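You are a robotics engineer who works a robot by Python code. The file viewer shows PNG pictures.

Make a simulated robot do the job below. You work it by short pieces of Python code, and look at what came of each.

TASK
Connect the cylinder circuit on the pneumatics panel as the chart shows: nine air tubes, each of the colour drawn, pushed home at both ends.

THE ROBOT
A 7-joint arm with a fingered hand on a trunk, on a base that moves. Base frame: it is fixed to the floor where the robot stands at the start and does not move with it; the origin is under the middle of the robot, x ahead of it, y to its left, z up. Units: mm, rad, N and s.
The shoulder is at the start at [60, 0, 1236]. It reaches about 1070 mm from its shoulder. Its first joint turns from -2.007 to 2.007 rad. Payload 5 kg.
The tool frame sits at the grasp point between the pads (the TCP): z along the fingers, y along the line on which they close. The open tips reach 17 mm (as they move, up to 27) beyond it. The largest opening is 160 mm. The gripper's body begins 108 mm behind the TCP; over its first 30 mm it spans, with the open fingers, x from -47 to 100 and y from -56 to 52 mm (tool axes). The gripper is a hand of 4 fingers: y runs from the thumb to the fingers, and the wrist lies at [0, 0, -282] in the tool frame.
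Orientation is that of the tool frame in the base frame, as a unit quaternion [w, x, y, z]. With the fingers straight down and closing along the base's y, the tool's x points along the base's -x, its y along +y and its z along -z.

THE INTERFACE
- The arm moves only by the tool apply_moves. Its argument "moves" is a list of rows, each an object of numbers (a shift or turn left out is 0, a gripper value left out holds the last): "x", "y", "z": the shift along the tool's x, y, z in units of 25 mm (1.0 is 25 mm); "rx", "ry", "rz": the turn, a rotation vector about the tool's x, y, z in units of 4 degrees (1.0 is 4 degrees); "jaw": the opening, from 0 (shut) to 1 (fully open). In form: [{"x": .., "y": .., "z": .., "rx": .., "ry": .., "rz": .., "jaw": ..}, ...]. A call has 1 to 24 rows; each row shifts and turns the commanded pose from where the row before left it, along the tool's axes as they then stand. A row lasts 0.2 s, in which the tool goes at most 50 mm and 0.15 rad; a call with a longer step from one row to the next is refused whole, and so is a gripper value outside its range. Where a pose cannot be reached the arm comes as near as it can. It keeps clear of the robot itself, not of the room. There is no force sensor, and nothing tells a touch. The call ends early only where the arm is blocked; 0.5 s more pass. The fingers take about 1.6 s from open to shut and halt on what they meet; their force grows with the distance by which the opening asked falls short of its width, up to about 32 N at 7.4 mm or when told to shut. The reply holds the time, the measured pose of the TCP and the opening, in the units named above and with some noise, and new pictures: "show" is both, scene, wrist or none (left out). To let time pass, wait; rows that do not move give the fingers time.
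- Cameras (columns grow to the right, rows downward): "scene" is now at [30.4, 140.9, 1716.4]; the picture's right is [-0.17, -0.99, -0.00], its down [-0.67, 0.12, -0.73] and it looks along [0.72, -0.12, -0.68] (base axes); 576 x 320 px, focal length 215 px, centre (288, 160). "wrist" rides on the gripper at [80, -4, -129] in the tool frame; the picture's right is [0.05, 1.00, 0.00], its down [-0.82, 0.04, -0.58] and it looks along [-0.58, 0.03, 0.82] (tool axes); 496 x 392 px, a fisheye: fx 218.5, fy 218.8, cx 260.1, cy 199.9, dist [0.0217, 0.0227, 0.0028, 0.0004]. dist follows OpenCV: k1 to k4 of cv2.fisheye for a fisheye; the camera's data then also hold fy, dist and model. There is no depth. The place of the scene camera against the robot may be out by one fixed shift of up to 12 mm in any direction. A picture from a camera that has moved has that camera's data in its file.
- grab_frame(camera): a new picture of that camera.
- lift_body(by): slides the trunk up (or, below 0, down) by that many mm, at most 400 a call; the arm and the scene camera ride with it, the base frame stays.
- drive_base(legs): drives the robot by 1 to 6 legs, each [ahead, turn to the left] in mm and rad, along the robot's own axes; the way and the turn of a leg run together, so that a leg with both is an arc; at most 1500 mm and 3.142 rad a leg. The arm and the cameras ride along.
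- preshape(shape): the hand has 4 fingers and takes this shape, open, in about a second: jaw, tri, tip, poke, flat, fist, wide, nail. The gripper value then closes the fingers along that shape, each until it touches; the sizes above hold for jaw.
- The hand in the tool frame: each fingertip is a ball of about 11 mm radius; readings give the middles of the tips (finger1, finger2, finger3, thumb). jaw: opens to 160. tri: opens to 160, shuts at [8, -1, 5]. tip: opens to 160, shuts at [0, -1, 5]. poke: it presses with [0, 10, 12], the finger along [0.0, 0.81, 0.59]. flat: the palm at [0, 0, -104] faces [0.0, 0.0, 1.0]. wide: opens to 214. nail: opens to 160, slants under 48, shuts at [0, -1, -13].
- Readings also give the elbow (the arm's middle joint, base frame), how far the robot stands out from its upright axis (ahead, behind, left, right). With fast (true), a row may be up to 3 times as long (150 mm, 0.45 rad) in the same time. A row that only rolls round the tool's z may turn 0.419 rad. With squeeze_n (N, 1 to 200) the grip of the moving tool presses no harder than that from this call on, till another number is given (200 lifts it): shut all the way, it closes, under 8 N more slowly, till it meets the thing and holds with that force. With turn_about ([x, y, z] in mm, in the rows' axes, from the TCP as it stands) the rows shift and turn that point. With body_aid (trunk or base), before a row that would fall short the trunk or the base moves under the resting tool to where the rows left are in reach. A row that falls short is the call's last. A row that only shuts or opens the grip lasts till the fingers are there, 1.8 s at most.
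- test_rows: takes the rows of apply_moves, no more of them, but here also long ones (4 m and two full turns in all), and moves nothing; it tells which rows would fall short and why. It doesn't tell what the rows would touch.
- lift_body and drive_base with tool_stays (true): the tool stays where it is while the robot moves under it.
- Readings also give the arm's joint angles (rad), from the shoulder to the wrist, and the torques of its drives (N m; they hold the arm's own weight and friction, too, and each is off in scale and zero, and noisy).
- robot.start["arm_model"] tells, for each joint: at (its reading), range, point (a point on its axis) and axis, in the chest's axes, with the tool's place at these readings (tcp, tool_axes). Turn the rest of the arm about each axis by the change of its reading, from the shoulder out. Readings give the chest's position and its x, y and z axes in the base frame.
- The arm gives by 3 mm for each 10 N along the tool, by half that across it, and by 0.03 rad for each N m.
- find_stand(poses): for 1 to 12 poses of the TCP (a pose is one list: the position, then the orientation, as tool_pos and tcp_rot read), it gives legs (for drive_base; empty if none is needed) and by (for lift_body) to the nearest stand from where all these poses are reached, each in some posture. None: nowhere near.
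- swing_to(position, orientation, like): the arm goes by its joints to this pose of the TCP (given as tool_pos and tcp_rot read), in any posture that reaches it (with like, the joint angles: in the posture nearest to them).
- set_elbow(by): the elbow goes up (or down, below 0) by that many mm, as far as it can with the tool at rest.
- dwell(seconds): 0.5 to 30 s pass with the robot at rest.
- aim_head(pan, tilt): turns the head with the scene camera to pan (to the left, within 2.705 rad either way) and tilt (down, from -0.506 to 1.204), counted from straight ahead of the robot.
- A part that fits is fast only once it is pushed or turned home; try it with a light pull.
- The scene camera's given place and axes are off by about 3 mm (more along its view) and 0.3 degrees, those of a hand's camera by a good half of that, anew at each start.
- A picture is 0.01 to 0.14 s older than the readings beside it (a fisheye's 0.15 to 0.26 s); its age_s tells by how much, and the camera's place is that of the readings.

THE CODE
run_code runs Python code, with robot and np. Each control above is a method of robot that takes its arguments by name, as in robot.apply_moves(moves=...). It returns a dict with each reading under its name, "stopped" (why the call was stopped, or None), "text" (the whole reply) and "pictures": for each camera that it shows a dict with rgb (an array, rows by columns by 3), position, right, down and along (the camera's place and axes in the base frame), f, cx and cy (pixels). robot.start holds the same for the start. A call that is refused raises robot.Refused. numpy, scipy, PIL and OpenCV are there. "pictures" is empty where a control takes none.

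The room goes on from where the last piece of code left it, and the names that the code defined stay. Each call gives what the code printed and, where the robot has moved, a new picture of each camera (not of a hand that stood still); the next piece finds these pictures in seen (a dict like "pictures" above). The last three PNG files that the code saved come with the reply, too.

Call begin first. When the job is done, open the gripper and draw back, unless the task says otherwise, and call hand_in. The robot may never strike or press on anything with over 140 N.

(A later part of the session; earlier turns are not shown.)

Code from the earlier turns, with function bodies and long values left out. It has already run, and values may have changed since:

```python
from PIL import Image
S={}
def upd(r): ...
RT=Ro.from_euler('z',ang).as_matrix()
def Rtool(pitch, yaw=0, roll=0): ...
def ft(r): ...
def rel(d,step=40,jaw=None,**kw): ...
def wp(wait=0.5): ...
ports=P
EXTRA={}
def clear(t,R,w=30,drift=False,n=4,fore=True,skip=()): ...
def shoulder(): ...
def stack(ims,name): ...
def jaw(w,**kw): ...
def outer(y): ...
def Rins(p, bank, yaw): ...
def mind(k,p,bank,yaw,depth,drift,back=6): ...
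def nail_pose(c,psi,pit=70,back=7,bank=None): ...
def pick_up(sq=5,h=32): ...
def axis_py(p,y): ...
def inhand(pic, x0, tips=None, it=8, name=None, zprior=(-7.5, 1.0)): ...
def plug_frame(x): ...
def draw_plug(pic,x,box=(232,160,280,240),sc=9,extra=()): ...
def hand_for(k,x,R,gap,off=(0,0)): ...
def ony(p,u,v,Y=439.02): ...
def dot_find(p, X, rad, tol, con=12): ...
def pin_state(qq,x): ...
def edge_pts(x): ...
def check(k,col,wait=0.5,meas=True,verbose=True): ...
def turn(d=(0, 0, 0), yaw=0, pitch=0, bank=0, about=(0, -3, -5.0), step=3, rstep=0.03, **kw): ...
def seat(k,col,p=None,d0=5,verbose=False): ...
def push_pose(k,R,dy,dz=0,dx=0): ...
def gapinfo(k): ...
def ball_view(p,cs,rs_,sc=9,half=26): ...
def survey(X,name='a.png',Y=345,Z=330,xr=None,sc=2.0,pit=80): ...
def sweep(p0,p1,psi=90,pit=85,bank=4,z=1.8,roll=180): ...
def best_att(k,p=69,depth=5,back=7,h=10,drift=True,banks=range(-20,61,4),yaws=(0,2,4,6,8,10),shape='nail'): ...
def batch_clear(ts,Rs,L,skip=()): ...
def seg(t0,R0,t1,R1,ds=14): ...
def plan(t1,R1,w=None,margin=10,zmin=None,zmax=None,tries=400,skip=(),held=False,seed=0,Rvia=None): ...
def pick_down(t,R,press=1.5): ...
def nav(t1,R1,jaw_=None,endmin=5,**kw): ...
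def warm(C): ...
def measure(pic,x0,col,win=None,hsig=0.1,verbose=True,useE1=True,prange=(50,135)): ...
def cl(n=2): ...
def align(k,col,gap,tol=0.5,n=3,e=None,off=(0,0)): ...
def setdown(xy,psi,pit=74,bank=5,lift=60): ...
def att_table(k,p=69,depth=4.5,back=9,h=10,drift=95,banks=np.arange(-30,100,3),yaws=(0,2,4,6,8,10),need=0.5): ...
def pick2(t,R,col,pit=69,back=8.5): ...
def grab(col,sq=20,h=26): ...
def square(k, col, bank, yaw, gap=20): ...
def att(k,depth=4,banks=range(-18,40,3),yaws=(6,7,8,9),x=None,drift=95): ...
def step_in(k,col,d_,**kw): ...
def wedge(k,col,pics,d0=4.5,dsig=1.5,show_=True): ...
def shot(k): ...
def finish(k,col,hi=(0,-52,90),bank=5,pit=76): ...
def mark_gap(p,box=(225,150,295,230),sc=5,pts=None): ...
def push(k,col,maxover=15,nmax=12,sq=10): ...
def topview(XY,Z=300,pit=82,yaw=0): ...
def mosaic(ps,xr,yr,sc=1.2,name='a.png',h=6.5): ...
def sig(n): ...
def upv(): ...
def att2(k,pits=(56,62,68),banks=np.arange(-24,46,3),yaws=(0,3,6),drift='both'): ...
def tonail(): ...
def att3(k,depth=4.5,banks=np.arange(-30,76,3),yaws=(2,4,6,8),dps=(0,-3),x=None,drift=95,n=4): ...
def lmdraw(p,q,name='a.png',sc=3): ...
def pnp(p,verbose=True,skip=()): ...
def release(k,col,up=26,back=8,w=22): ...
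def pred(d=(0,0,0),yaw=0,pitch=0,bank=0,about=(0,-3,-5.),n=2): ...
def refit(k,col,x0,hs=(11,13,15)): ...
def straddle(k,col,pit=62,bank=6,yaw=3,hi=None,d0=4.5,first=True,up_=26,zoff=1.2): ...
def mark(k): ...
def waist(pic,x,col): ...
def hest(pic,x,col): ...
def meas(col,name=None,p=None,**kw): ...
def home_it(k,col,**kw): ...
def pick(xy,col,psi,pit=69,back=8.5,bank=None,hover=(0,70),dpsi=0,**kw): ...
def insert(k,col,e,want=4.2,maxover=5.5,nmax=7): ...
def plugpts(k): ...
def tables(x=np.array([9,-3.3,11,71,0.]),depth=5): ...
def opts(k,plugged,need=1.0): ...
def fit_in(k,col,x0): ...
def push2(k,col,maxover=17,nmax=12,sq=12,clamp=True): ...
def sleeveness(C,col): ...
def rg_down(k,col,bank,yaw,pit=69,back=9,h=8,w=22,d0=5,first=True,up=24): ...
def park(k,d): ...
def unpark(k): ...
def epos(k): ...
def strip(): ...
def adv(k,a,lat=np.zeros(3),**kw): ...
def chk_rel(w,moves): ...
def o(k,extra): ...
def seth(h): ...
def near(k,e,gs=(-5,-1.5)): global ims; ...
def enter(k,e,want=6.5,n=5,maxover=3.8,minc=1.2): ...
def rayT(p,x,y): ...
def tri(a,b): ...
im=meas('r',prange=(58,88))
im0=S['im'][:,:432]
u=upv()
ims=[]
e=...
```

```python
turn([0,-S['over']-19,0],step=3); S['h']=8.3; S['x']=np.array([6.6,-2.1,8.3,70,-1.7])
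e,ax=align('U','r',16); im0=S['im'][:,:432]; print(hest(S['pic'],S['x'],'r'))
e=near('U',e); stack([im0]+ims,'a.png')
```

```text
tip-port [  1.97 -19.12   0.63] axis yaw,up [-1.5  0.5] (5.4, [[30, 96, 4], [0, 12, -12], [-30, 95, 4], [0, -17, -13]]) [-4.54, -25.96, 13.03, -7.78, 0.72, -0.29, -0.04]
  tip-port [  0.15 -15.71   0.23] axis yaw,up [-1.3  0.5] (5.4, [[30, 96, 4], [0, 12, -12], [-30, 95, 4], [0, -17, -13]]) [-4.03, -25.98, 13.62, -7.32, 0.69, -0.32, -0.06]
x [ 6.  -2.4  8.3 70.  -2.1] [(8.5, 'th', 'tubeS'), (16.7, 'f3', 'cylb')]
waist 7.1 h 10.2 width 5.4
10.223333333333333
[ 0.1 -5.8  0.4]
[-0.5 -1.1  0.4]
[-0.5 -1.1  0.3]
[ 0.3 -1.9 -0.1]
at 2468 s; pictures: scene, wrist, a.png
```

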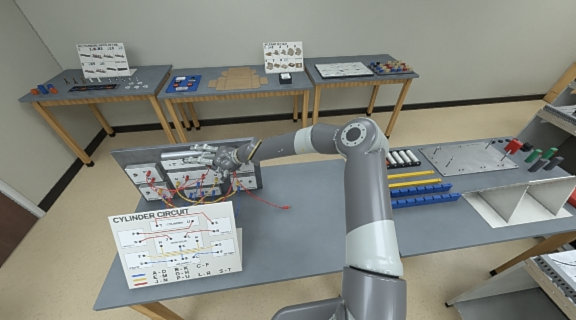

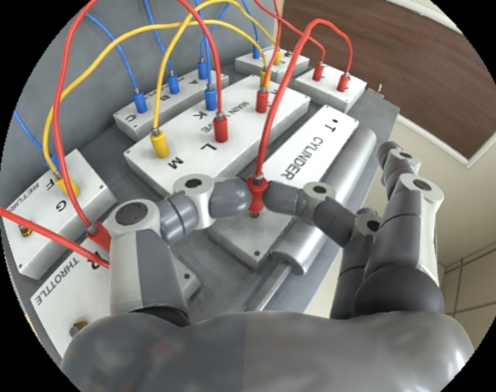

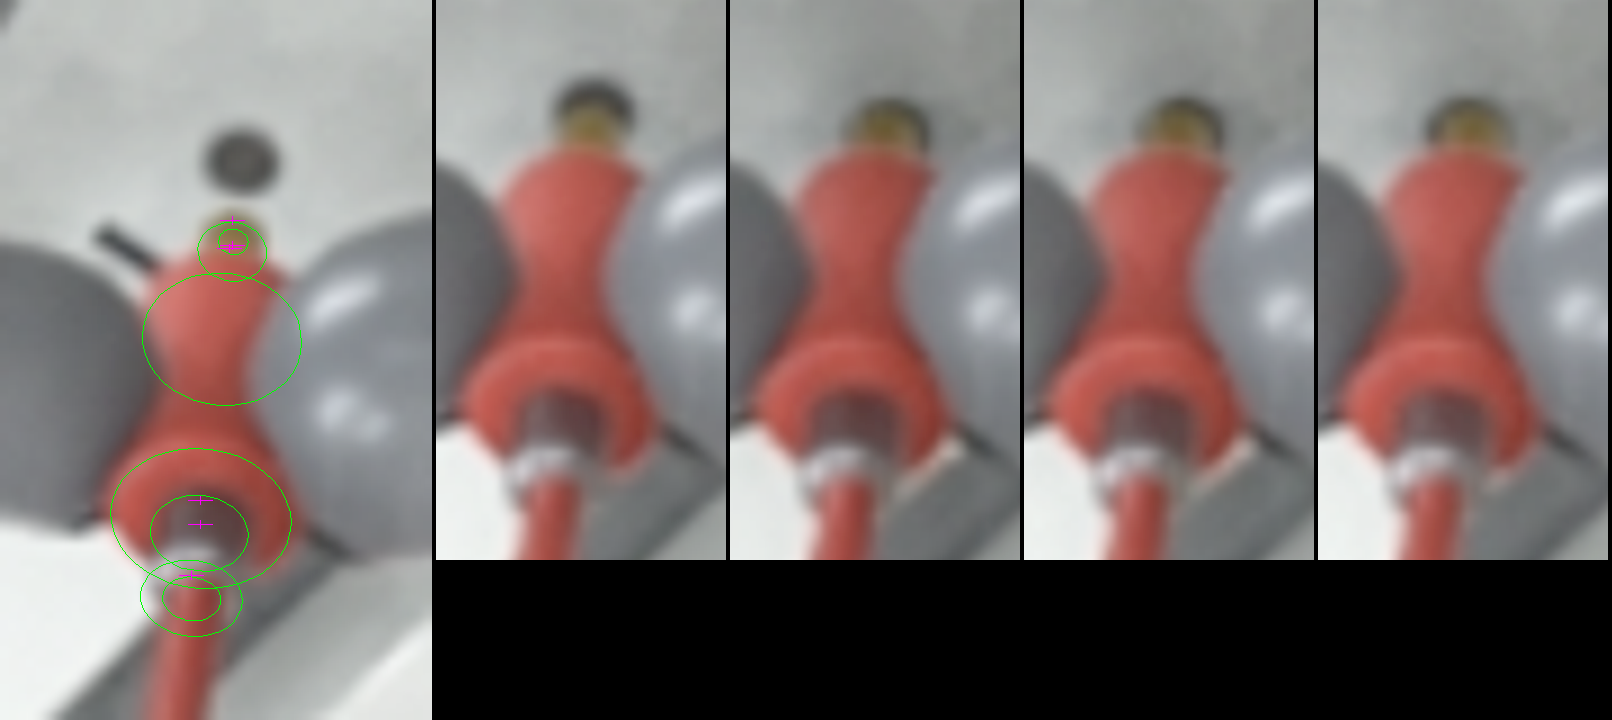

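```python
u=upv(); ims=[]; e=adv('U',1.8,0.6*(-e)*[1,0,1])
for i in range(5):
    e=adv('U',1.8,0.4*(-e)*[1,0,1])
    if S['over']>3.6 or e[1]>7 or (e[1]<2.0 and S['over']>1.8): break
stack(ims,'a.png')
```

```text
[ 0.2  0.1 -0.5] ov -0.2 j6 0.1 w 5.4 (6.5, 'th', 'tubeS')
[-0.2  1.6 -0.1] ov 0.1 j6 -0.2 w 5.4 (6.6, 'th', 'tubeS')
[-0.8  3.6 -0.3] ov -0.1 j6 -0.6 w 5.4 (7.2, 'th', 'tubeS')
[-0.6  4.2 -0.1] ov 1.1 j6 -0.9 w 5.4 (6.9, 'th', 'tubeS')
[-0.7  5.1 -0.1] ov 1.9 j6 -1.3 w 5.4 (6.7, 'th', 'ferS')
[-0.7  7.5 -0.3] ov 1.4 j6 -1.0 w 5.4 (6.0, 'th', 'ferS')
at 2475 s; pictures: scene, wrist, a.png
```

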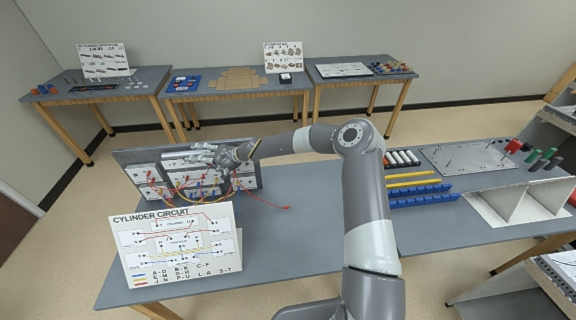

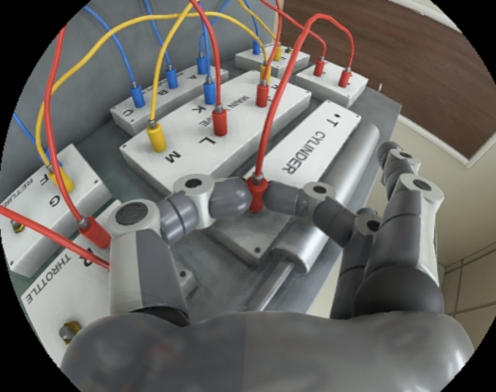

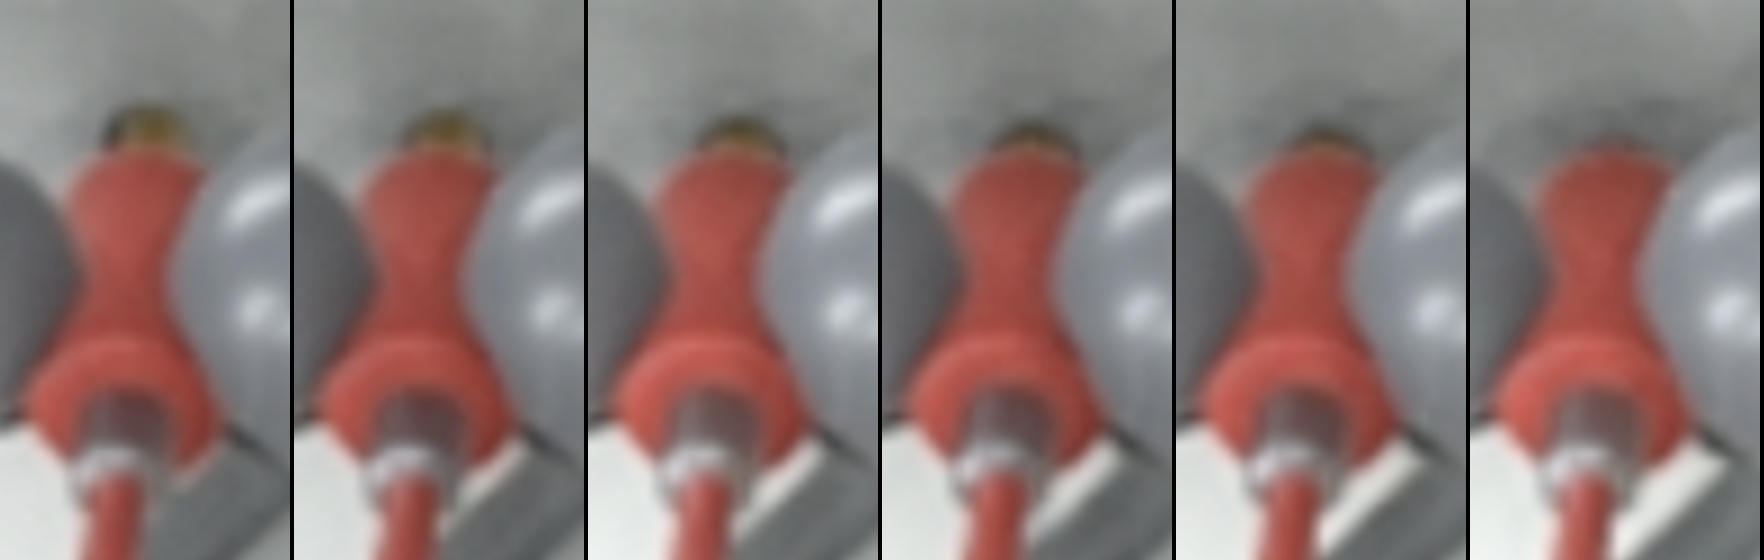

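```python
turn([0,-1.0,0],step=2); e=epos('U'); print(np.round(e,1))
chk_rel(17,[np.array(v,float) for v in([0,0,0],[2,-2,3],[4,-5,7],[7,-9,14],[11,-15,24],[14,-22,36])]); chk_rel(17,[s*(u*26+[0,-8,0]) for s in(0.3,0.6,1)])
```

```text
[-0.3  7.4 -0.3]
[0. 0. 0.] [(4.5, 'th', 'ferS'), (4.5, 'th', 'tubeS'), (5.0, 'th', 'plugS')]
[ 2. -2.  3.] [(2.8, 'th', 'tubeS'), (2.9, 'th', 'ferS'), (4.3, 'th', 'plugS')]
[ 4. -5.  7.] [(1.7, 'th', 'tubeS'), (2.5, 'th', 'ferS'), (5.0, 'th', 'plugS')]
[ 7. -9. 14.] [(2.4, 'th', 'tubeS'), (4.6, 'th', 'ferS'), (7.9, 'th', 'plugS')]
[ 11. -15.  24.] [(9.0, 'th', 'tubeS'), (12.2, 'th', 'ferS'), (15.6, 'th', 'plugS')]
[ 14. -22.  36.] [(20.5, 'th', 'tubeS'), (24.4, 'th', 'ferS'), (27.5, 'th', 'plugS')]
[ 6. -3.  4.] [(-1.4, 'th', 'tubeS'), (-0.9, 'th', 'ferS'), (1.5, 'th', 'plugS')]
[13. -5.  9.] [(-5.8, 'th', 'tubeS'), (-3.6, 'th', 'ferS'), (0.5, 'th', 'plugS')]
[21. -9. 15.] [(-4.5, 'th', 'tubeS'), (-0.7, 'th', 'ferS'), (3.7, 'th', 'plugS')]
at 2476 s; pictures: scene, wrist
```

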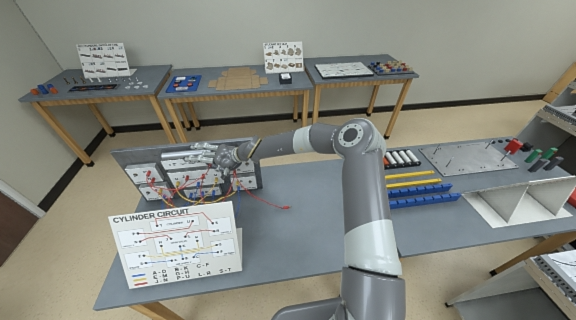

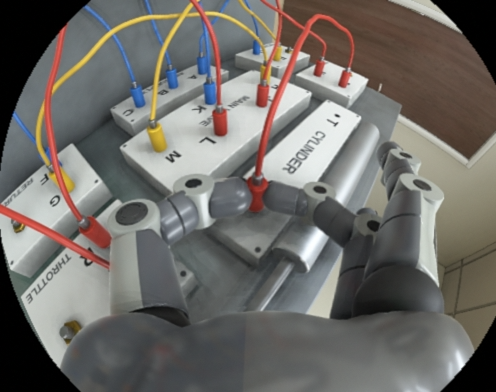

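```python
jaw(18); S['drift']=False; robot.dwell(seconds=0.5)
turn([4,-5,7],step=3); turn([7,-10,17],step=5); turn([5,-15,25],step=8)
nav(ports['U']+[15,-58,82],Rins(72,25,2),step=12,rstep=0.07); s=shot('U'); z,m=wedge('U','r',[s],d0=7.4,dsig=3); S['z']=z; stack(S['wim'],'a.png'); att2('U',pits=(62,),yaws=(0,3,6,8),banks=np.arange(-27,70,3))
```

```text
wedge U d,dx,dz [ 7.7 -0.4 -2.5] misfit 0.02
U pit 62 yaw 0 [(48, 10.2), (51, 10.2), (54, 8.6), (60, 7.8), (57, 7.7)]
U pit 62 yaw 3 [(48, 10.2), (45, 10.1), (51, 8.2), (42, 7.4), (54, 6.8)]
U pit 62 yaw 6 [(45, 11.1), (42, 11.1), (39, 8.8), (48, 8.5), (36, 6.6)]
U pit 62 yaw 8 [(42, 12.9), (39, 11.6), (45, 9.9), (36, 9.7), (33, 8.3)]
at 2485 s; pictures: scene, wrist, a.png
```

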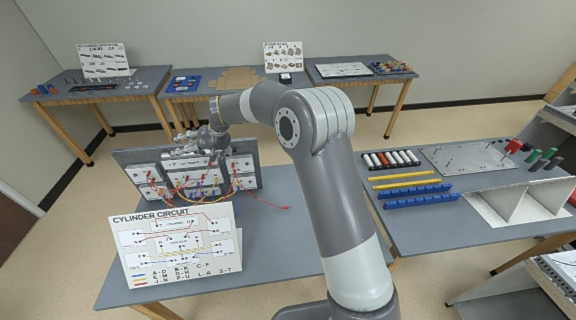

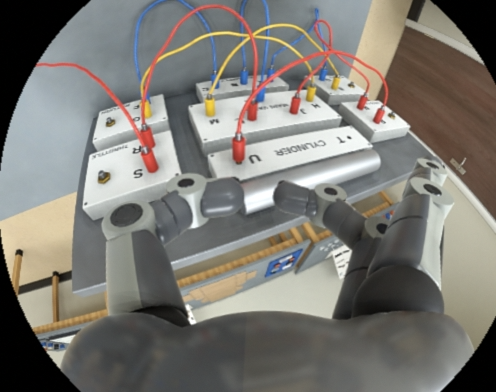

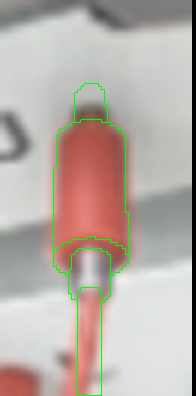

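```python
att2('U',pits=(58,62),yaws=(6,8,10),banks=np.arange(-30,30,3))
S['shape_model']='tip'
for b,yw in((42,6),(36,7),(33,8),(-24,7),(0,8)):
    R=Rins(63,b,yw); up=RT.T@R@[-0.47,0,-0.88]
    print(b,yw,[clear(push_pose('U',R,-42)+up*s+[0,-5*s/26,0],R,22,False,n=1,fore=False)[0] for s in(0,13,26,45)], clear(push_pose('U',R,-37)+up*14,R,20,False,n=1,fore=False)[0])
S['shape_model']=None
```

```text
U pit 58 yaw 6 [(-30, 6.7), (-27, 5.2), (-24, 5.0), (-21, 5.0), (-18, 5.0)]
U pit 58 yaw 8 [(-30, 9.9), (-27, 8.6), (-24, 8.4), (-21, 8.4), (-18, 8.4)]
U pit 58 yaw 10 [(-30, 13.2), (-27, 12.0), (-21, 11.8), (-9, 11.8), (6, 11.8)]
U pit 62 yaw 6 [(-30, 6.5), (-27, 4.5), (-24, 3.9), (-21, 3.9), (-18, 3.9)]
U pit 62 yaw 8 [(-30, 9.6), (-27, 7.9), (-24, 7.3), (-21, 7.3), (-18, 7.3)]
U pit 62 yaw 10 [(-30, 12.8), (-27, 11.3), (-24, 10.7), (-21, 10.7), (-18, 10.7)]
42 6 [(13.7, 'th', 'tubeS'), (20.1, 'th', 'tubeS'), (29.4, 'th', 'tubeS'), (34.5, 'thtip', 'cylb')] (19.2, 'th', 'tubeS')
36 7 [(20.4, 'th', 'tubeS'), (28.1, 'thtip', 'cyl'), (30.6, 'thtip', 'cyl'), (33.6, 'thtip', 'cylb')] (20.7, 'thtip', 'cyl')
33 8 [(23.8, 'th', 'tubeS'), (27.6, 'thtip', 'cyl'), (30.2, 'thtip', 'cyl'), (33.2, 'thtip', 'cylb')] (20.3, 'thtip', 'cyl')
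-24 7 [(25.8, 'thtip', 'cyl'), (28.1, 'thtip', 'cyl'), (30.3, 'thtip', 'cylb'), (33.6, 'thtip', 'cylb')] (20.7, 'thtip', 'cyl')
0 8 [(25.4, 'thtip', 'cyl'), (27.6, 'thtip', 'cyl'), (29.9, 'thtip', 'cyl'), (33.2, 'thtip', 'cylb')] (20.3, 'thtip', 'cyl')
at 2485 s; pictures: none, as the robot has not moved
```

```python
ims=straddle('U','r',pit=63,bank=36,yaw=7,d0=7.7); stack(ims,'a.png'); print(S['r']['joint angles'])
```

```text
wedge U d,dx,dz [ 7.4 -0.4 -1.6] misfit 0.02
wedge U d,dx,dz [ 7.4  0.  -1.2] misfit 0.02
wedge U d,dx,dz [ 7.4 -0.2 -1.4] misfit 0.02
gap [  0.2 -43.1  -0.7] want [ -0.2 -42.6  -0.5] [(19.8, 'th', 'tubeS'), (24.3, 'th', 'ferS')]
[0.073, 0.794, 0.637, 1.681, 0.262, 0.096, -1.592]
at 2495 s; pictures: scene, wrist, a.png
```

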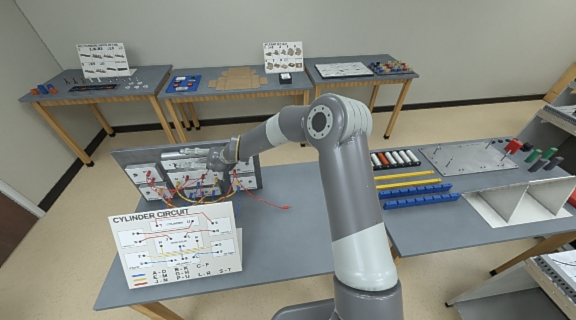

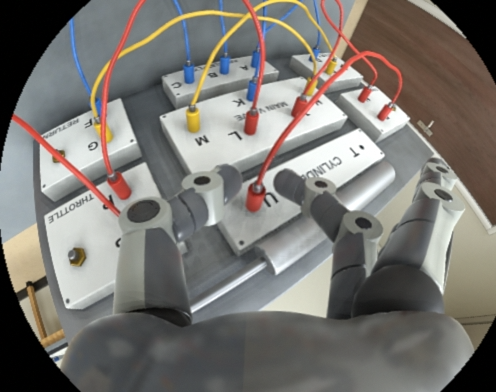

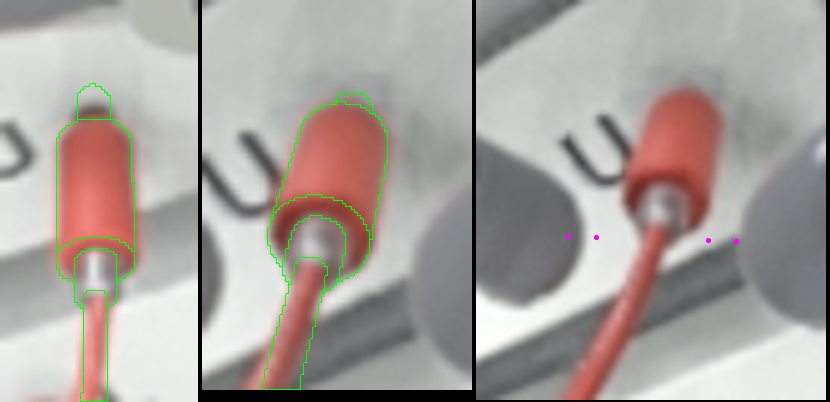

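```python
turn([-0.2,0.4,0.2],step=2); shot('U'); print(np.round(gapinfo('U'),1)); home=home_it('U','r',bank=12,hi=(12,-52,90))
```

```text
[  0.2 -42.2  -0.2]
clamp w 2.6 [  0.2 -42.4  -0.1]
(-0.6,-41.9,-0.6) ov3 w2.4 j-1.3 | (-0.7,-40.5,0.2) ov4 w2.6 j-2.1 | (-0.1,-39.6,-0.3) ov6 w2.8 j-2.8 | (-0.0,-37.9,-0.2) ov8 w2.9 j-2.7 | (-0.3,-34.5,-0.1) ov7 w3.5 j-3.7 | (-0.1,-34.0,-0.6) ov10 w3.6 j-4.4 (9.5, 'f3', 'cylb')
home
wedge U d,dx,dz [14.1 -0.  -2.1] misfit 0.01
seat U depth 13.4 [13.1 14.1 12.5] view 54
['A', 'B', 'C', 'D', 'E', 'F', 'G', 'H', 'J', 'K', 'L', 'M', 'N', 'P', 'R', 'S', 'U']
at 2513 s; pictures: scene, wrist, b.png
```

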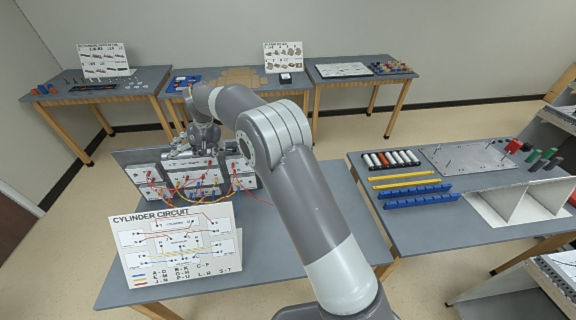

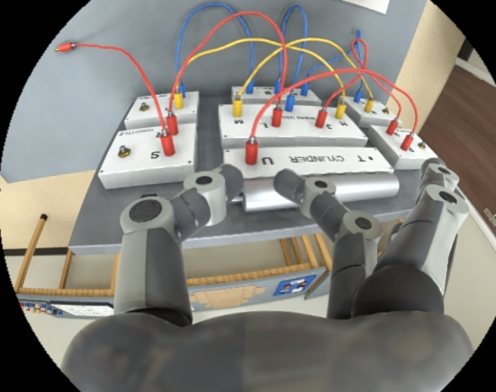

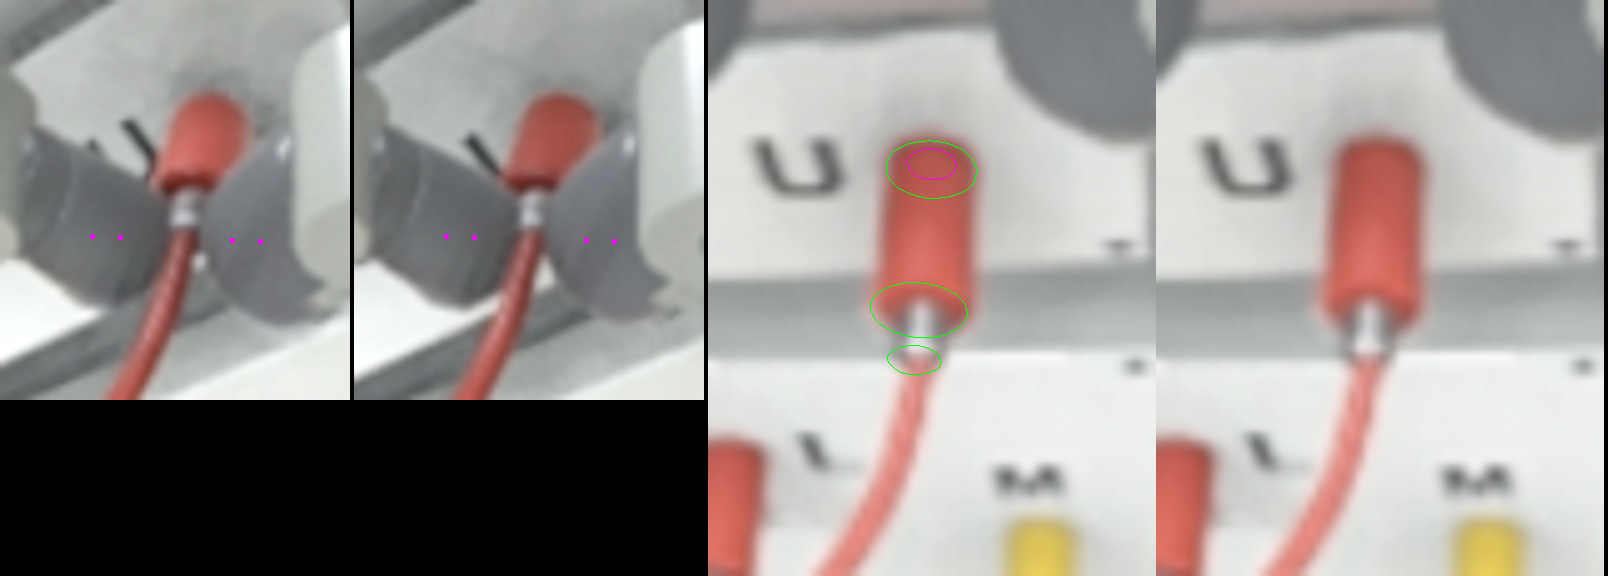

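```python
nav([640,330,350],Rtool(78,-15,180),step=25); tonail(); p=topview((780,300),210,pit=78,yaw=-70); mosaic([p],(580,900),(140,440),sc=2)
```

```text
go err [ 1.04   2.545 -1.5  ] 0.007
at 2522 s; pictures: scene, wrist, a.png
```

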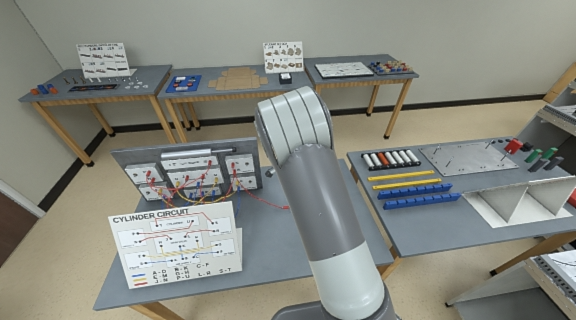

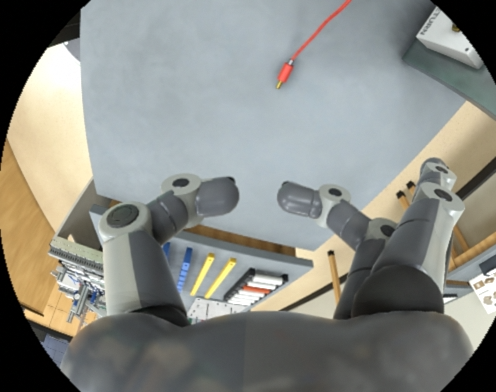

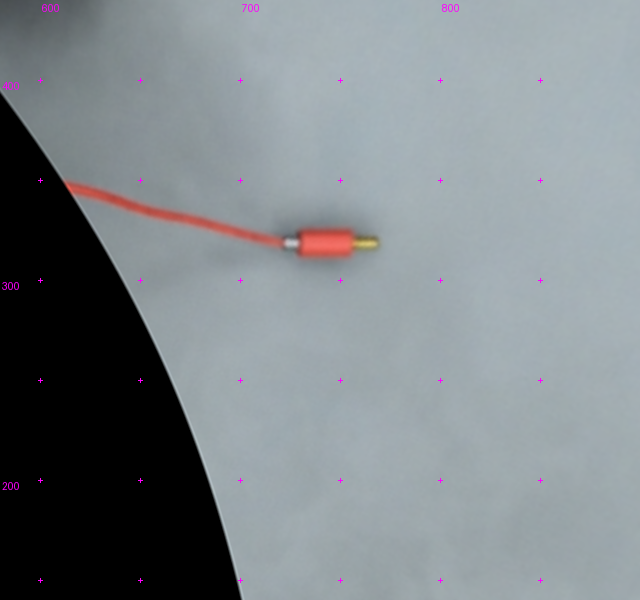

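```python
EXTRA.pop('tubeS',None); pick((743,319),'r',0,pit=67,back=9.5,dpsi=7); Image.fromarray(S['im']).save('b.png'); print(S['r']['joint angles'])
```

```text
plug [744.2 318.9] 1.1 30.1 14.1
clear [(45.9, 'f1', 'back'), (64.2, 'f1', 'ret')]
down [-0.7  1.   0.5] [ 0.1 -0.9  0.8] [-4.31, -27.83, -6.13, -6.31, 0.42, -0.81, -0.01]
plug in hand [10.4 -0.9  9.  66.6 -7.4] res [ 0.3 -1.5 -0.   0.2] w 6.7 20.8
[-0.654, 1.148, -0.483, 1.583, -0.072, 0.578, 0.096]
at 2528 s; pictures: scene, wrist, a.png, b.png
```

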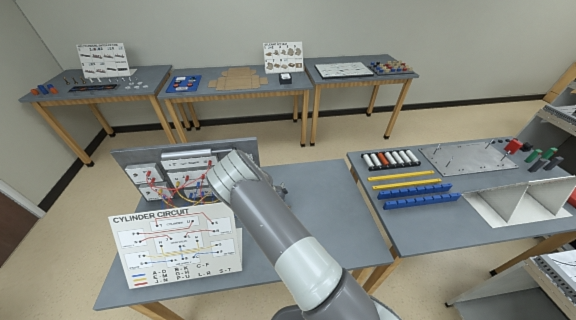

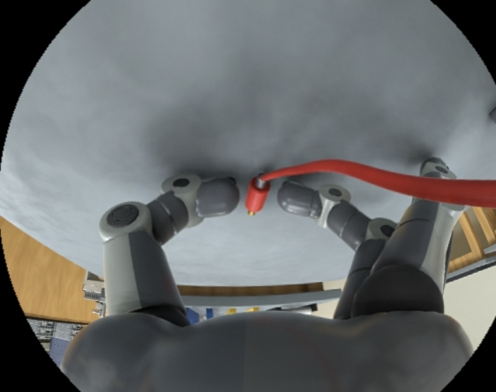

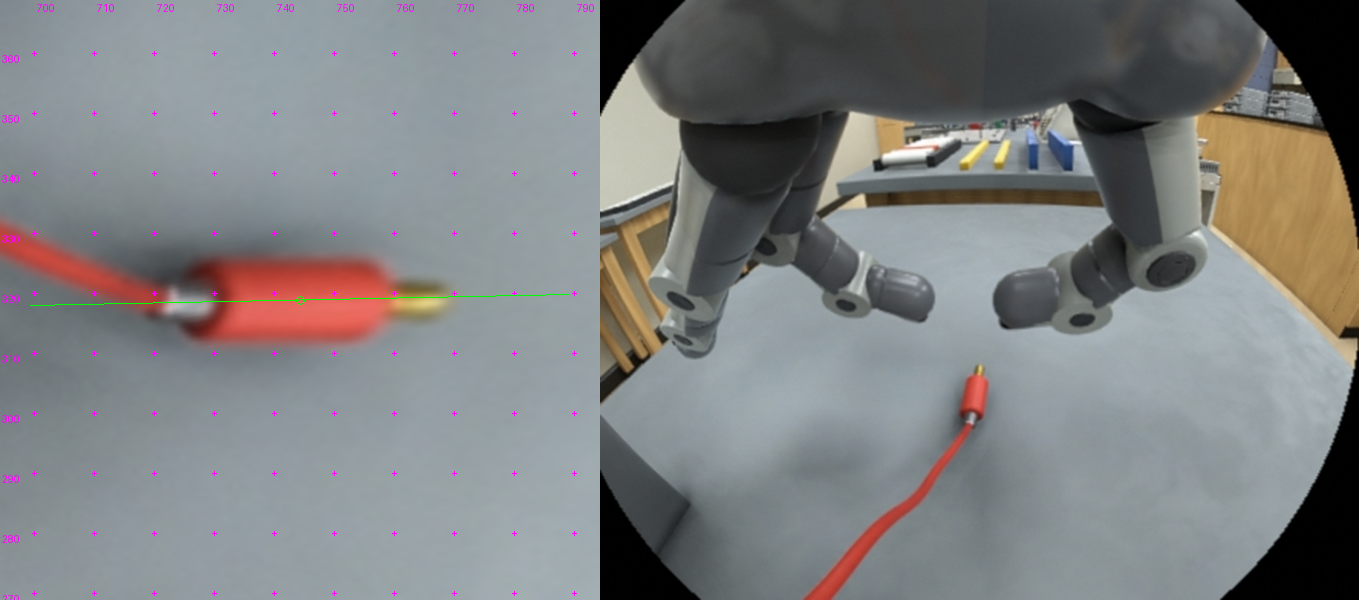

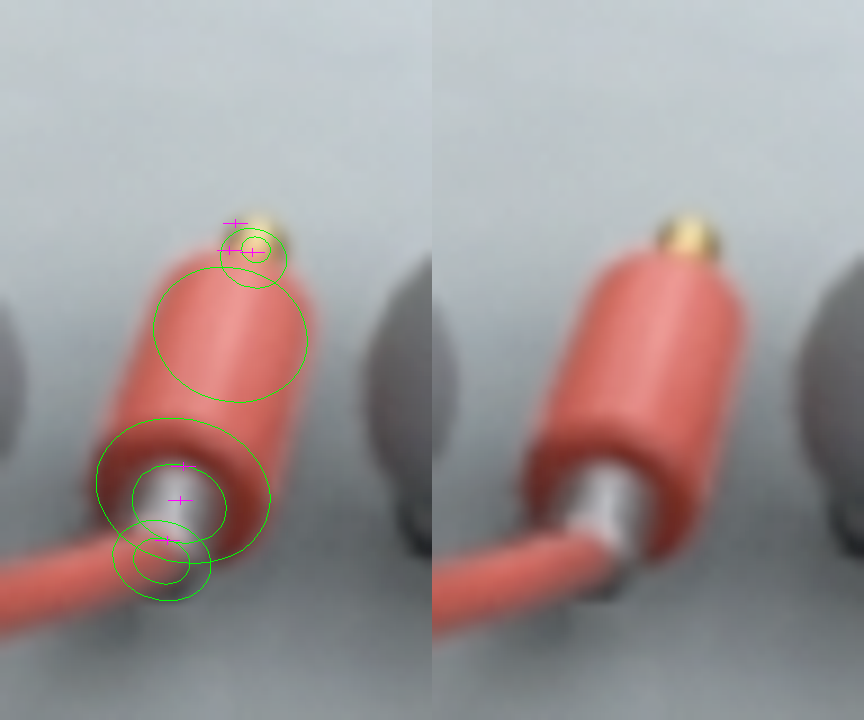

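```python
ty=RT.T@S['R'][:,1]; ty[2]=0; rel(ty*1.3,step=2)
im=grab('r',sq=24,h=28); S['x']=np.array([10,-3,10,68,0.]); im=meas('r',prange=(58,82))
nav([730,305,120],Rtool(68,-60,180),step=12,rstep=0.08,held=True)
nav([670,320,260],Rtool(68,-20,180),step=15,rstep=0.08,held=True); p1=wp()
nav([625,355,330],Rins(68,0,0),step=12,rstep=0.08,held=True)
nav([470,368,345],Rins(68,8,0),step=12,held=True); p2=wp()
nav([330,372,335],Rins(68,20,1),step=12,rstep=0.06,held=True); nav([270,375,295],Rins(68,22,1),step=10,held=True); p3=wp()
Image.fromarray(np.hstack([p_['rgb'][::-1,::-1] for p_ in(p1,p2,p3)])).save('a.png'); print(ft(S['r']),S['r']['joint angles'])
im=meas('r',prange=(58,88)); Image.fromarray(im).save('b.png')
att3('T',depth=8,banks=np.arange(6,72,3),yaws=(0,2),dps=(0,),n=12)
```

```text
(2530.7, 7.2, [[30, 115, -8], [0, 12, -12], [-30, 112, -5], [1, -18, -14]])
(2533.0, 6.3, [[30, 110, -4], [1, 12, -11], [-30, 110, -4], [1, -18, -14]])
(2534.9, 4.7, [[30, 95, 4], [1, 12, -11], [-30, 95, 4], [0, -18, -14]])
plug in hand [11.  -3.2 10.  66.3 -0.7] res [ 0.4 -2.  -0.7  0.8] w 6.7 20.5
waist 7.9 h 9.7 width 4.7
plug in hand [10.4 -3.2  9.7 66.1 -0.7] res [ 0.4 -2.1 -0.5  0.6] w 6.9 20.6
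(2551.6, 3.1, [[30, 94, 5], [1, 12, -11], [-30, 94, 5], [0, -18, -14]]) [-0.639, 0.859, 0.075, 1.133, -0.215, 0.712, -0.998]
waist 7.6 h 10.1 width 3.1
plug in hand [ 9.7 -3.  10.1 67.4 -1.1] res [ 0.4 -3.1 -0.3  0.5] w 7.1 21.1
T dp 0 yaw 0 [(69, 13.0), (66, 12.4), (63, 12.0), (60, 11.7), (12, 11.6), (18, 11.6), (27, 11.6), (48, 11.6), (45, 11.6), (36, 11.6), (30, 11.6), (33, 11.6)] [(13.0, 'f3', 'back'), (16.1, 'palm', 'ferU')]
T dp 0 yaw 2 [(66, 15.2), (63, 14.9), (60, 14.6), (57, 14.5), (15, 14.4), (24, 14.4), (21, 14.4), (18, 14.4), (42, 14.4), (45, 14.4), (48, 14.4), (39, 14.4)] [(15.2, 'th', 'cyl'), (15.6, 'thtip', 'cyl')]
at 2552 s; pictures: scene, wrist, a.png, b.png
```

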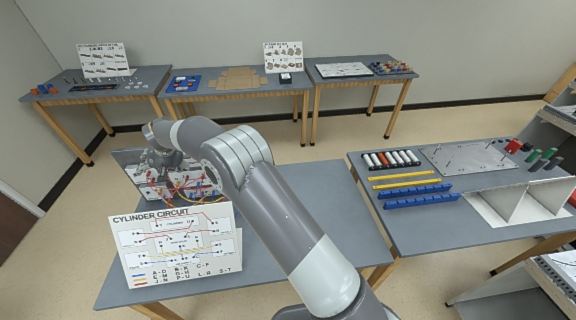

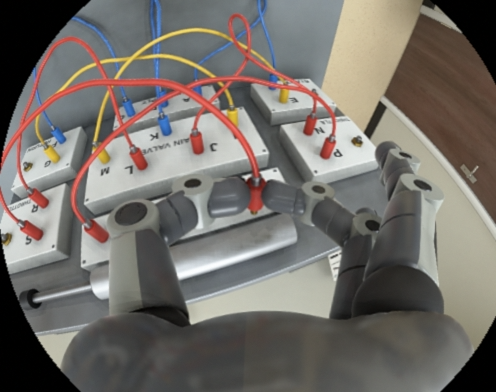

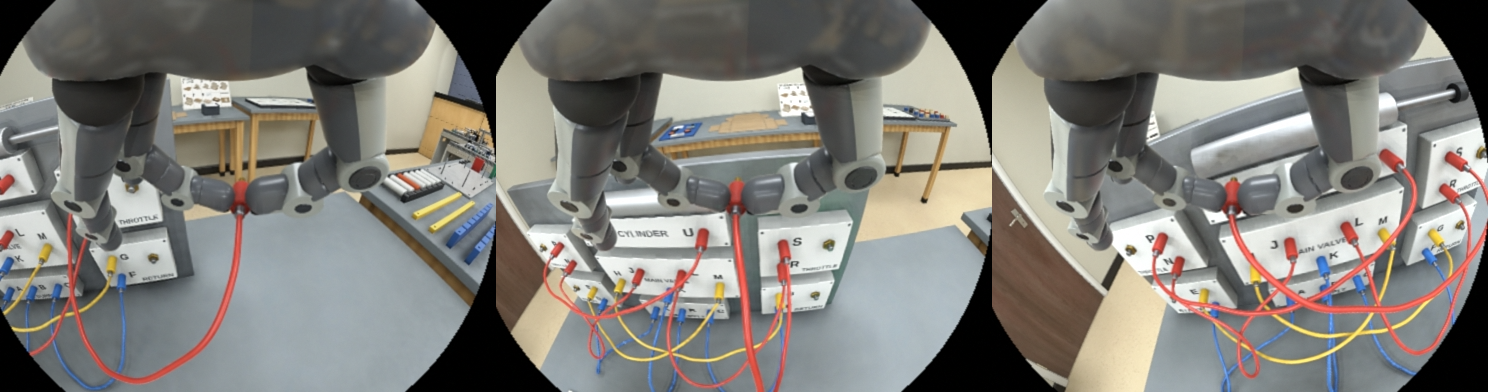

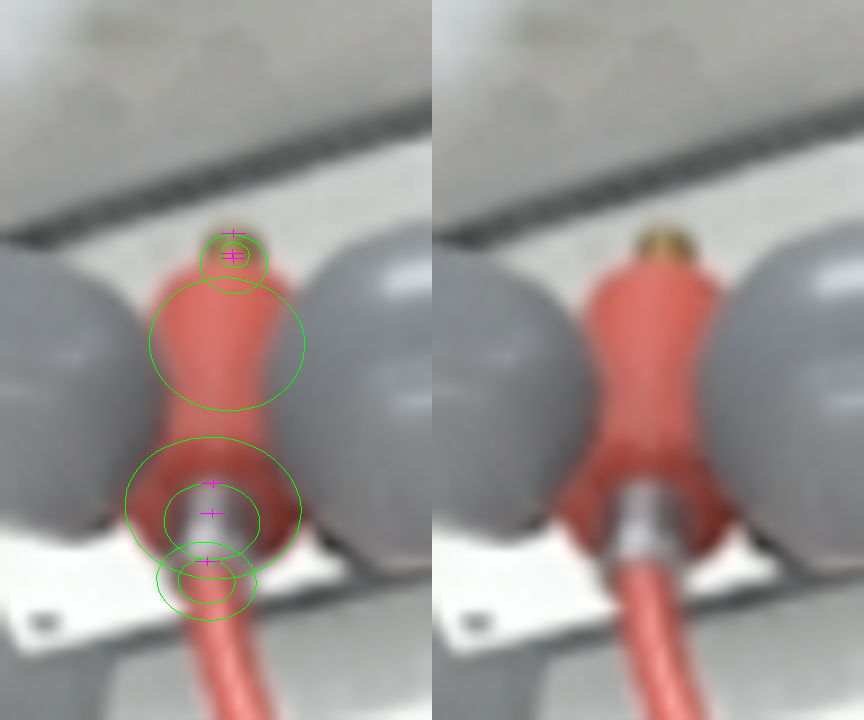

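```python
seth(11.7); e,ax=square('T','r',20,1+S['x'][4]*0.5,gap=26); e,ax=align('T','r',16,e=e); im0=S['im'][:,:432]; print(hest(S['pic'],S['x'],'r'),S['r']['joint angles'],S['nlm'],S['bias'])
for d in(16,22,24): print(d,pred([0,d,0],n=3))
e=near('T',e); stack([im0]+ims,'a.png')
```

```text
tip-port [  0.24 -25.05   1.18] axis yaw,up [0.2 1.1] (3.1, [[30, 94, 5], [1, 12, -11], [-30, 94, 5], [0, -18, -14]]) [-4.26, -35.32, -0.19, -12.77, 0.52, -1.38, -0.01]
  tip-port [ -0.11 -16.17  -0.22] axis yaw,up [0.5 1. ] (3.1, [[30, 94, 5], [1, 12, -11], [-30, 94, 5], [0, -18, -14]]) [-4.49, -34.11, 0.81, -13.71, 0.4, -1.23, -0.01]
x [11.9 -3.2 11.7 68.  -0.8] [(36.6, 'f3', 'thrL'), (41.0, 'f3', 'back')]
waist 7.6 h 10.1 width 3.1
10.073333333333334 [-0.679, 0.976, 0.045, 1.002, -0.25, 0.738, -0.983] 7 [-0.003 -0.19  -0.521]
16 [(25.0, 'f3', 'back'), (25.2, 'th', 'cyl'), (26.3, 'thtip', 'cyl')]
22 [(19.0, 'f3', 'back'), (19.2, 'th', 'cyl'), (20.3, 'thtip', 'cyl')]
24 [(17.0, 'f3', 'back'), (17.2, 'th', 'cyl'), (18.3, 'thtip', 'cyl')]
[ 0.  -4.9  0.1]
[-0.3 -1.1 -0.2]
at 2559 s; pictures: scene, wrist, a.png
```

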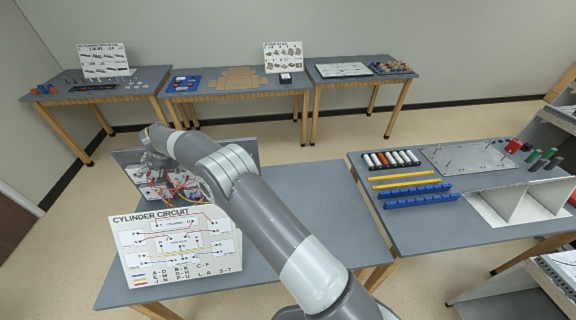

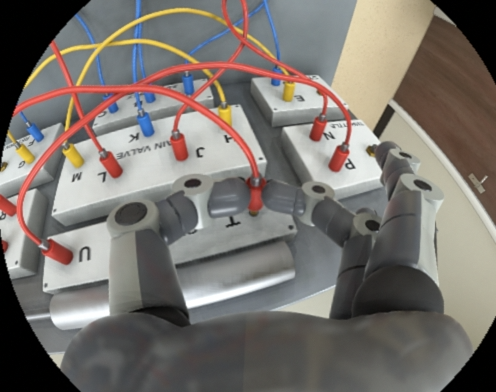

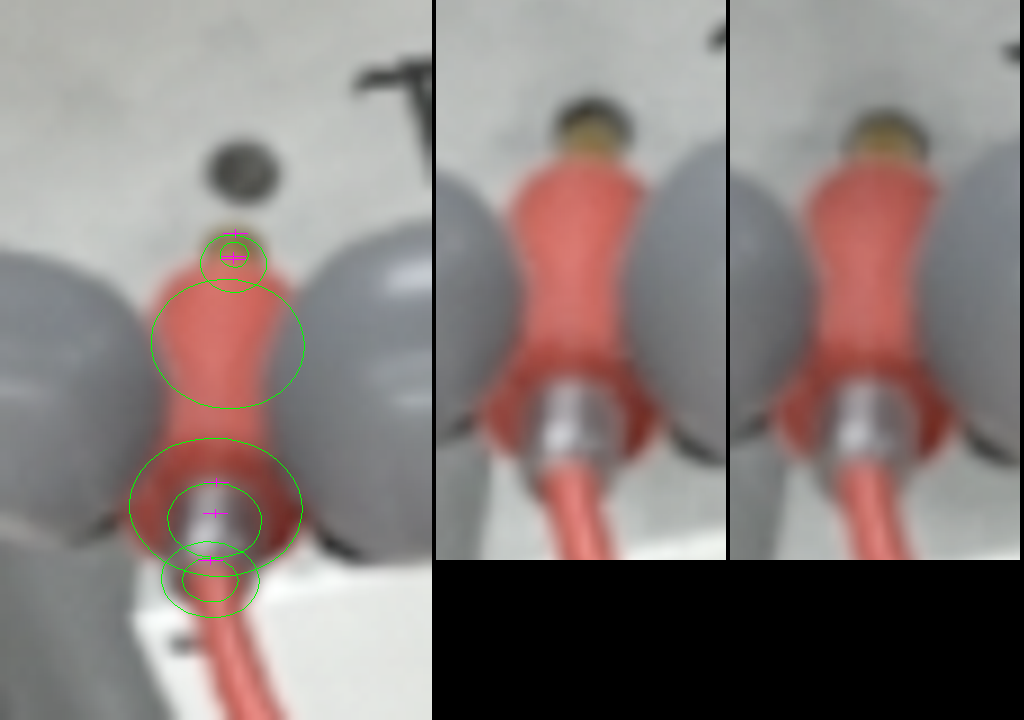

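```python
u=upv(); ims=[]; e=adv('T',1.7,0.8*(0.2*u-e)*[1,0,1])
for i in range(5):
    e=adv('T',1.8,0.4*(0.1*u-e)*[1,0,1])
    if S['over']>3.6 or e[1]>7 or (e[1]<2.6 and S['over']>1.8): break
stack(ims,'a.png')
```

```text
[-0.3 -0.1  0.5] ov 0.7 j6 0.0 w 3.1 (24.9, 'f3', 'back')
[-0.   1.5  0.1] ov 0.8 j6 0.0 w 3.1 (23.2, 'f3', 'back')
[ 0.2  3.6 -0.1] ov 0.5 j6 -0.1 w 3.1 (21.0, 'f3', 'back')
[0.6 4.2 0.4] ov 1.7 j6 -0.6 w 3.2 (20.7, 'f3', 'back')
[0.4 5.6 0.2] ov 2.2 j6 -0.9 w 2.9 (19.0, 'f3', 'back')
[0.4 7.9 0.5] ov 1.7 j6 -0.7 w 2.9 (16.8, 'f3', 'back')
at 2567 s; pictures: scene, wrist, a.png
```

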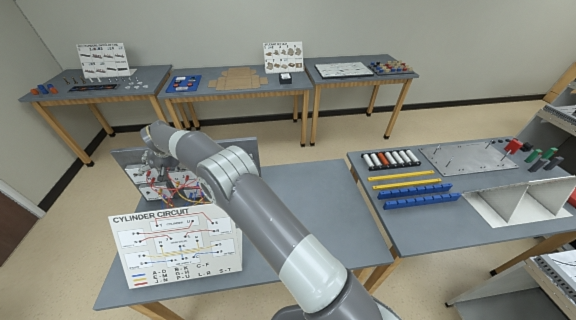

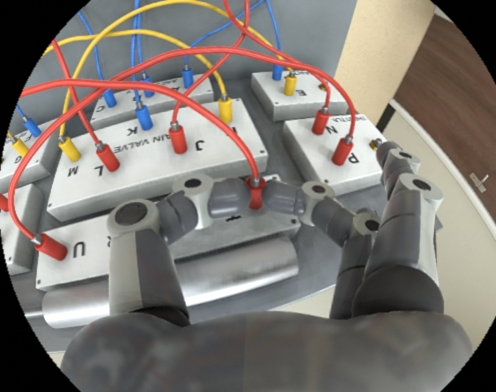

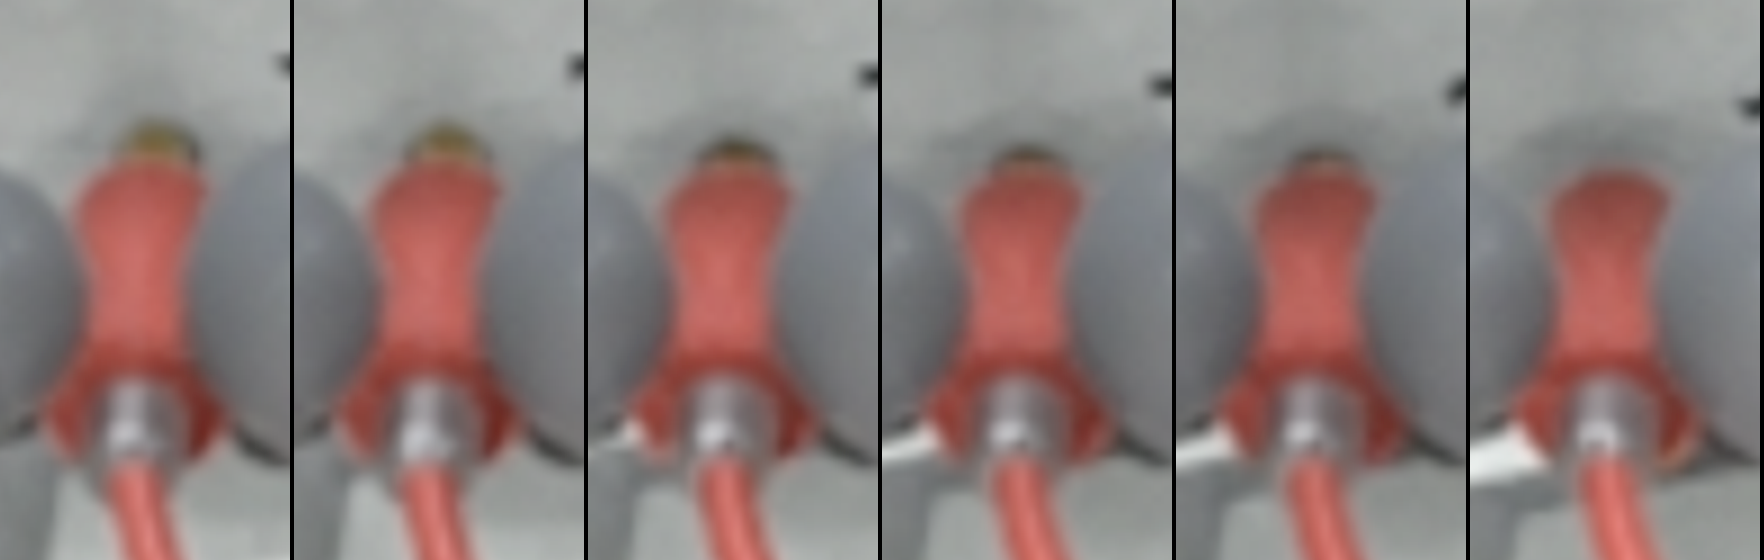

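```python
S['over']=0.8; ims=release('T','r',w=17); stack(ims,'a.png'); att2('T',pits=(62,),yaws=(0,3,6),banks=np.arange(6,60,3))
```

```text
wedge T d,dx,dz [ 7.1  1.3 -2.2] misfit 0.03
T pit 62 yaw 0 [(15, 18.7), (12, 18.7), (33, 18.7), (51, 18.7), (39, 18.7)]
T pit 62 yaw 3 [(9, 17.8), (12, 17.8), (15, 17.8), (18, 17.8), (24, 17.8)]
T pit 62 yaw 6 [(6, 17.0), (9, 17.0), (12, 17.0), (15, 17.0), (18, 17.0)]
at 2572 s; pictures: scene, wrist, a.png
```

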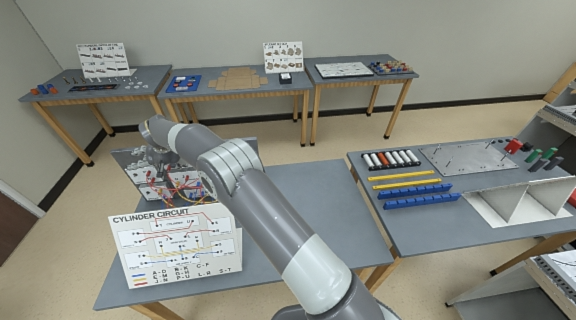

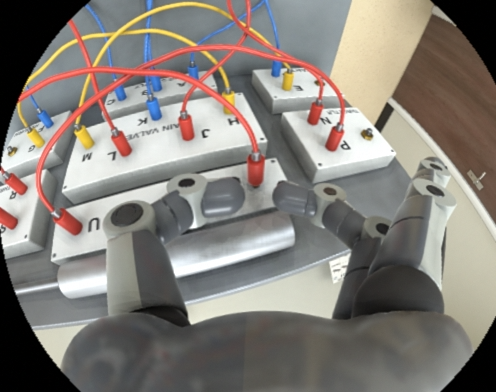

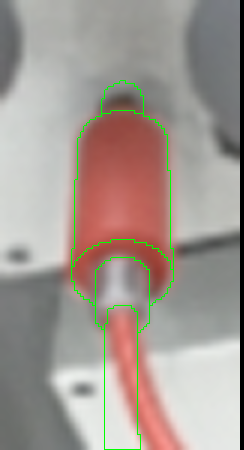

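```python
turn(upv()*20+[0,-15,0],step=8); r=upd(robot.lift_body(by=80,tool_stays=True)); print(r['stopped'],shoulder())
ims=straddle('T','r',pit=63,bank=22,yaw=1,d0=7.1); stack(ims,'a.png'); print(S['r']['joint angles'])
```

```text
None [ 806.765 -270.051  517.894]
wedge T d,dx,dz [ 7.5  1.3 -2.5] misfit 0.03
wedge T d,dx,dz [ 7.6  1.4 -2. ] misfit 0.04
wedge T d,dx,dz [ 7.5  1.4 -2.1] misfit 0.04
gap [  1.9 -42.4  -1.6] want [  1.8 -42.5  -1.4] [(28.6, 'thtip', 'cyl'), (30.0, 'f2tip', 'cyl')]
[-0.705, 1.038, -0.009, 1.121, -0.18, 0.44, -0.843]
at 2585 s; pictures: scene, wrist, a.png
```

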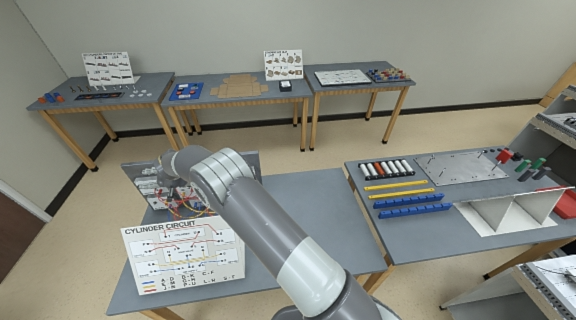

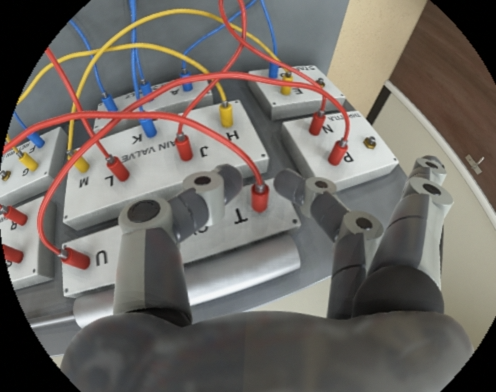

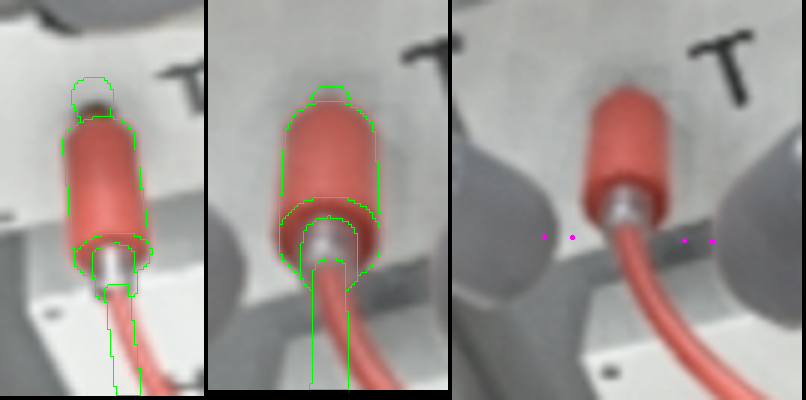

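```python
home=home_it('T','r',bank=25,hi=(30,-52,82),pit=72)
```

```text
clamp w 2.6 [  1.9 -42.9  -1.5]
(-0.4,-41.3,0.7) ov2 w3.9 j-1.0 | (-0.8,-40.4,-0.3) ov4 w3.9 j-1.3 | (-0.4,-39.1,-0.4) ov6 w3.5 j-1.9 | (-0.0,-35.1,0.1) ov5 w3.6 j-1.6 | (-0.4,-34.3,-0.1) ov7 w3.6 j-2.3 | (-0.5,-34.0,-0.0) ov10 w3.8 j-3.4 (20.3, 'thtip', 'cyl')
home
wedge T d,dx,dz [14.1  1.5 -0.7] misfit 0.02
seat T depth 13.7 [13.4 14.5 13.1] view 52
['A', 'B', 'C', 'D', 'E', 'F', 'G', 'H', 'J', 'K', 'L', 'M', 'N', 'P', 'R', 'S', 'T', 'U']
at 2602 s; pictures: scene, wrist, b.png
```

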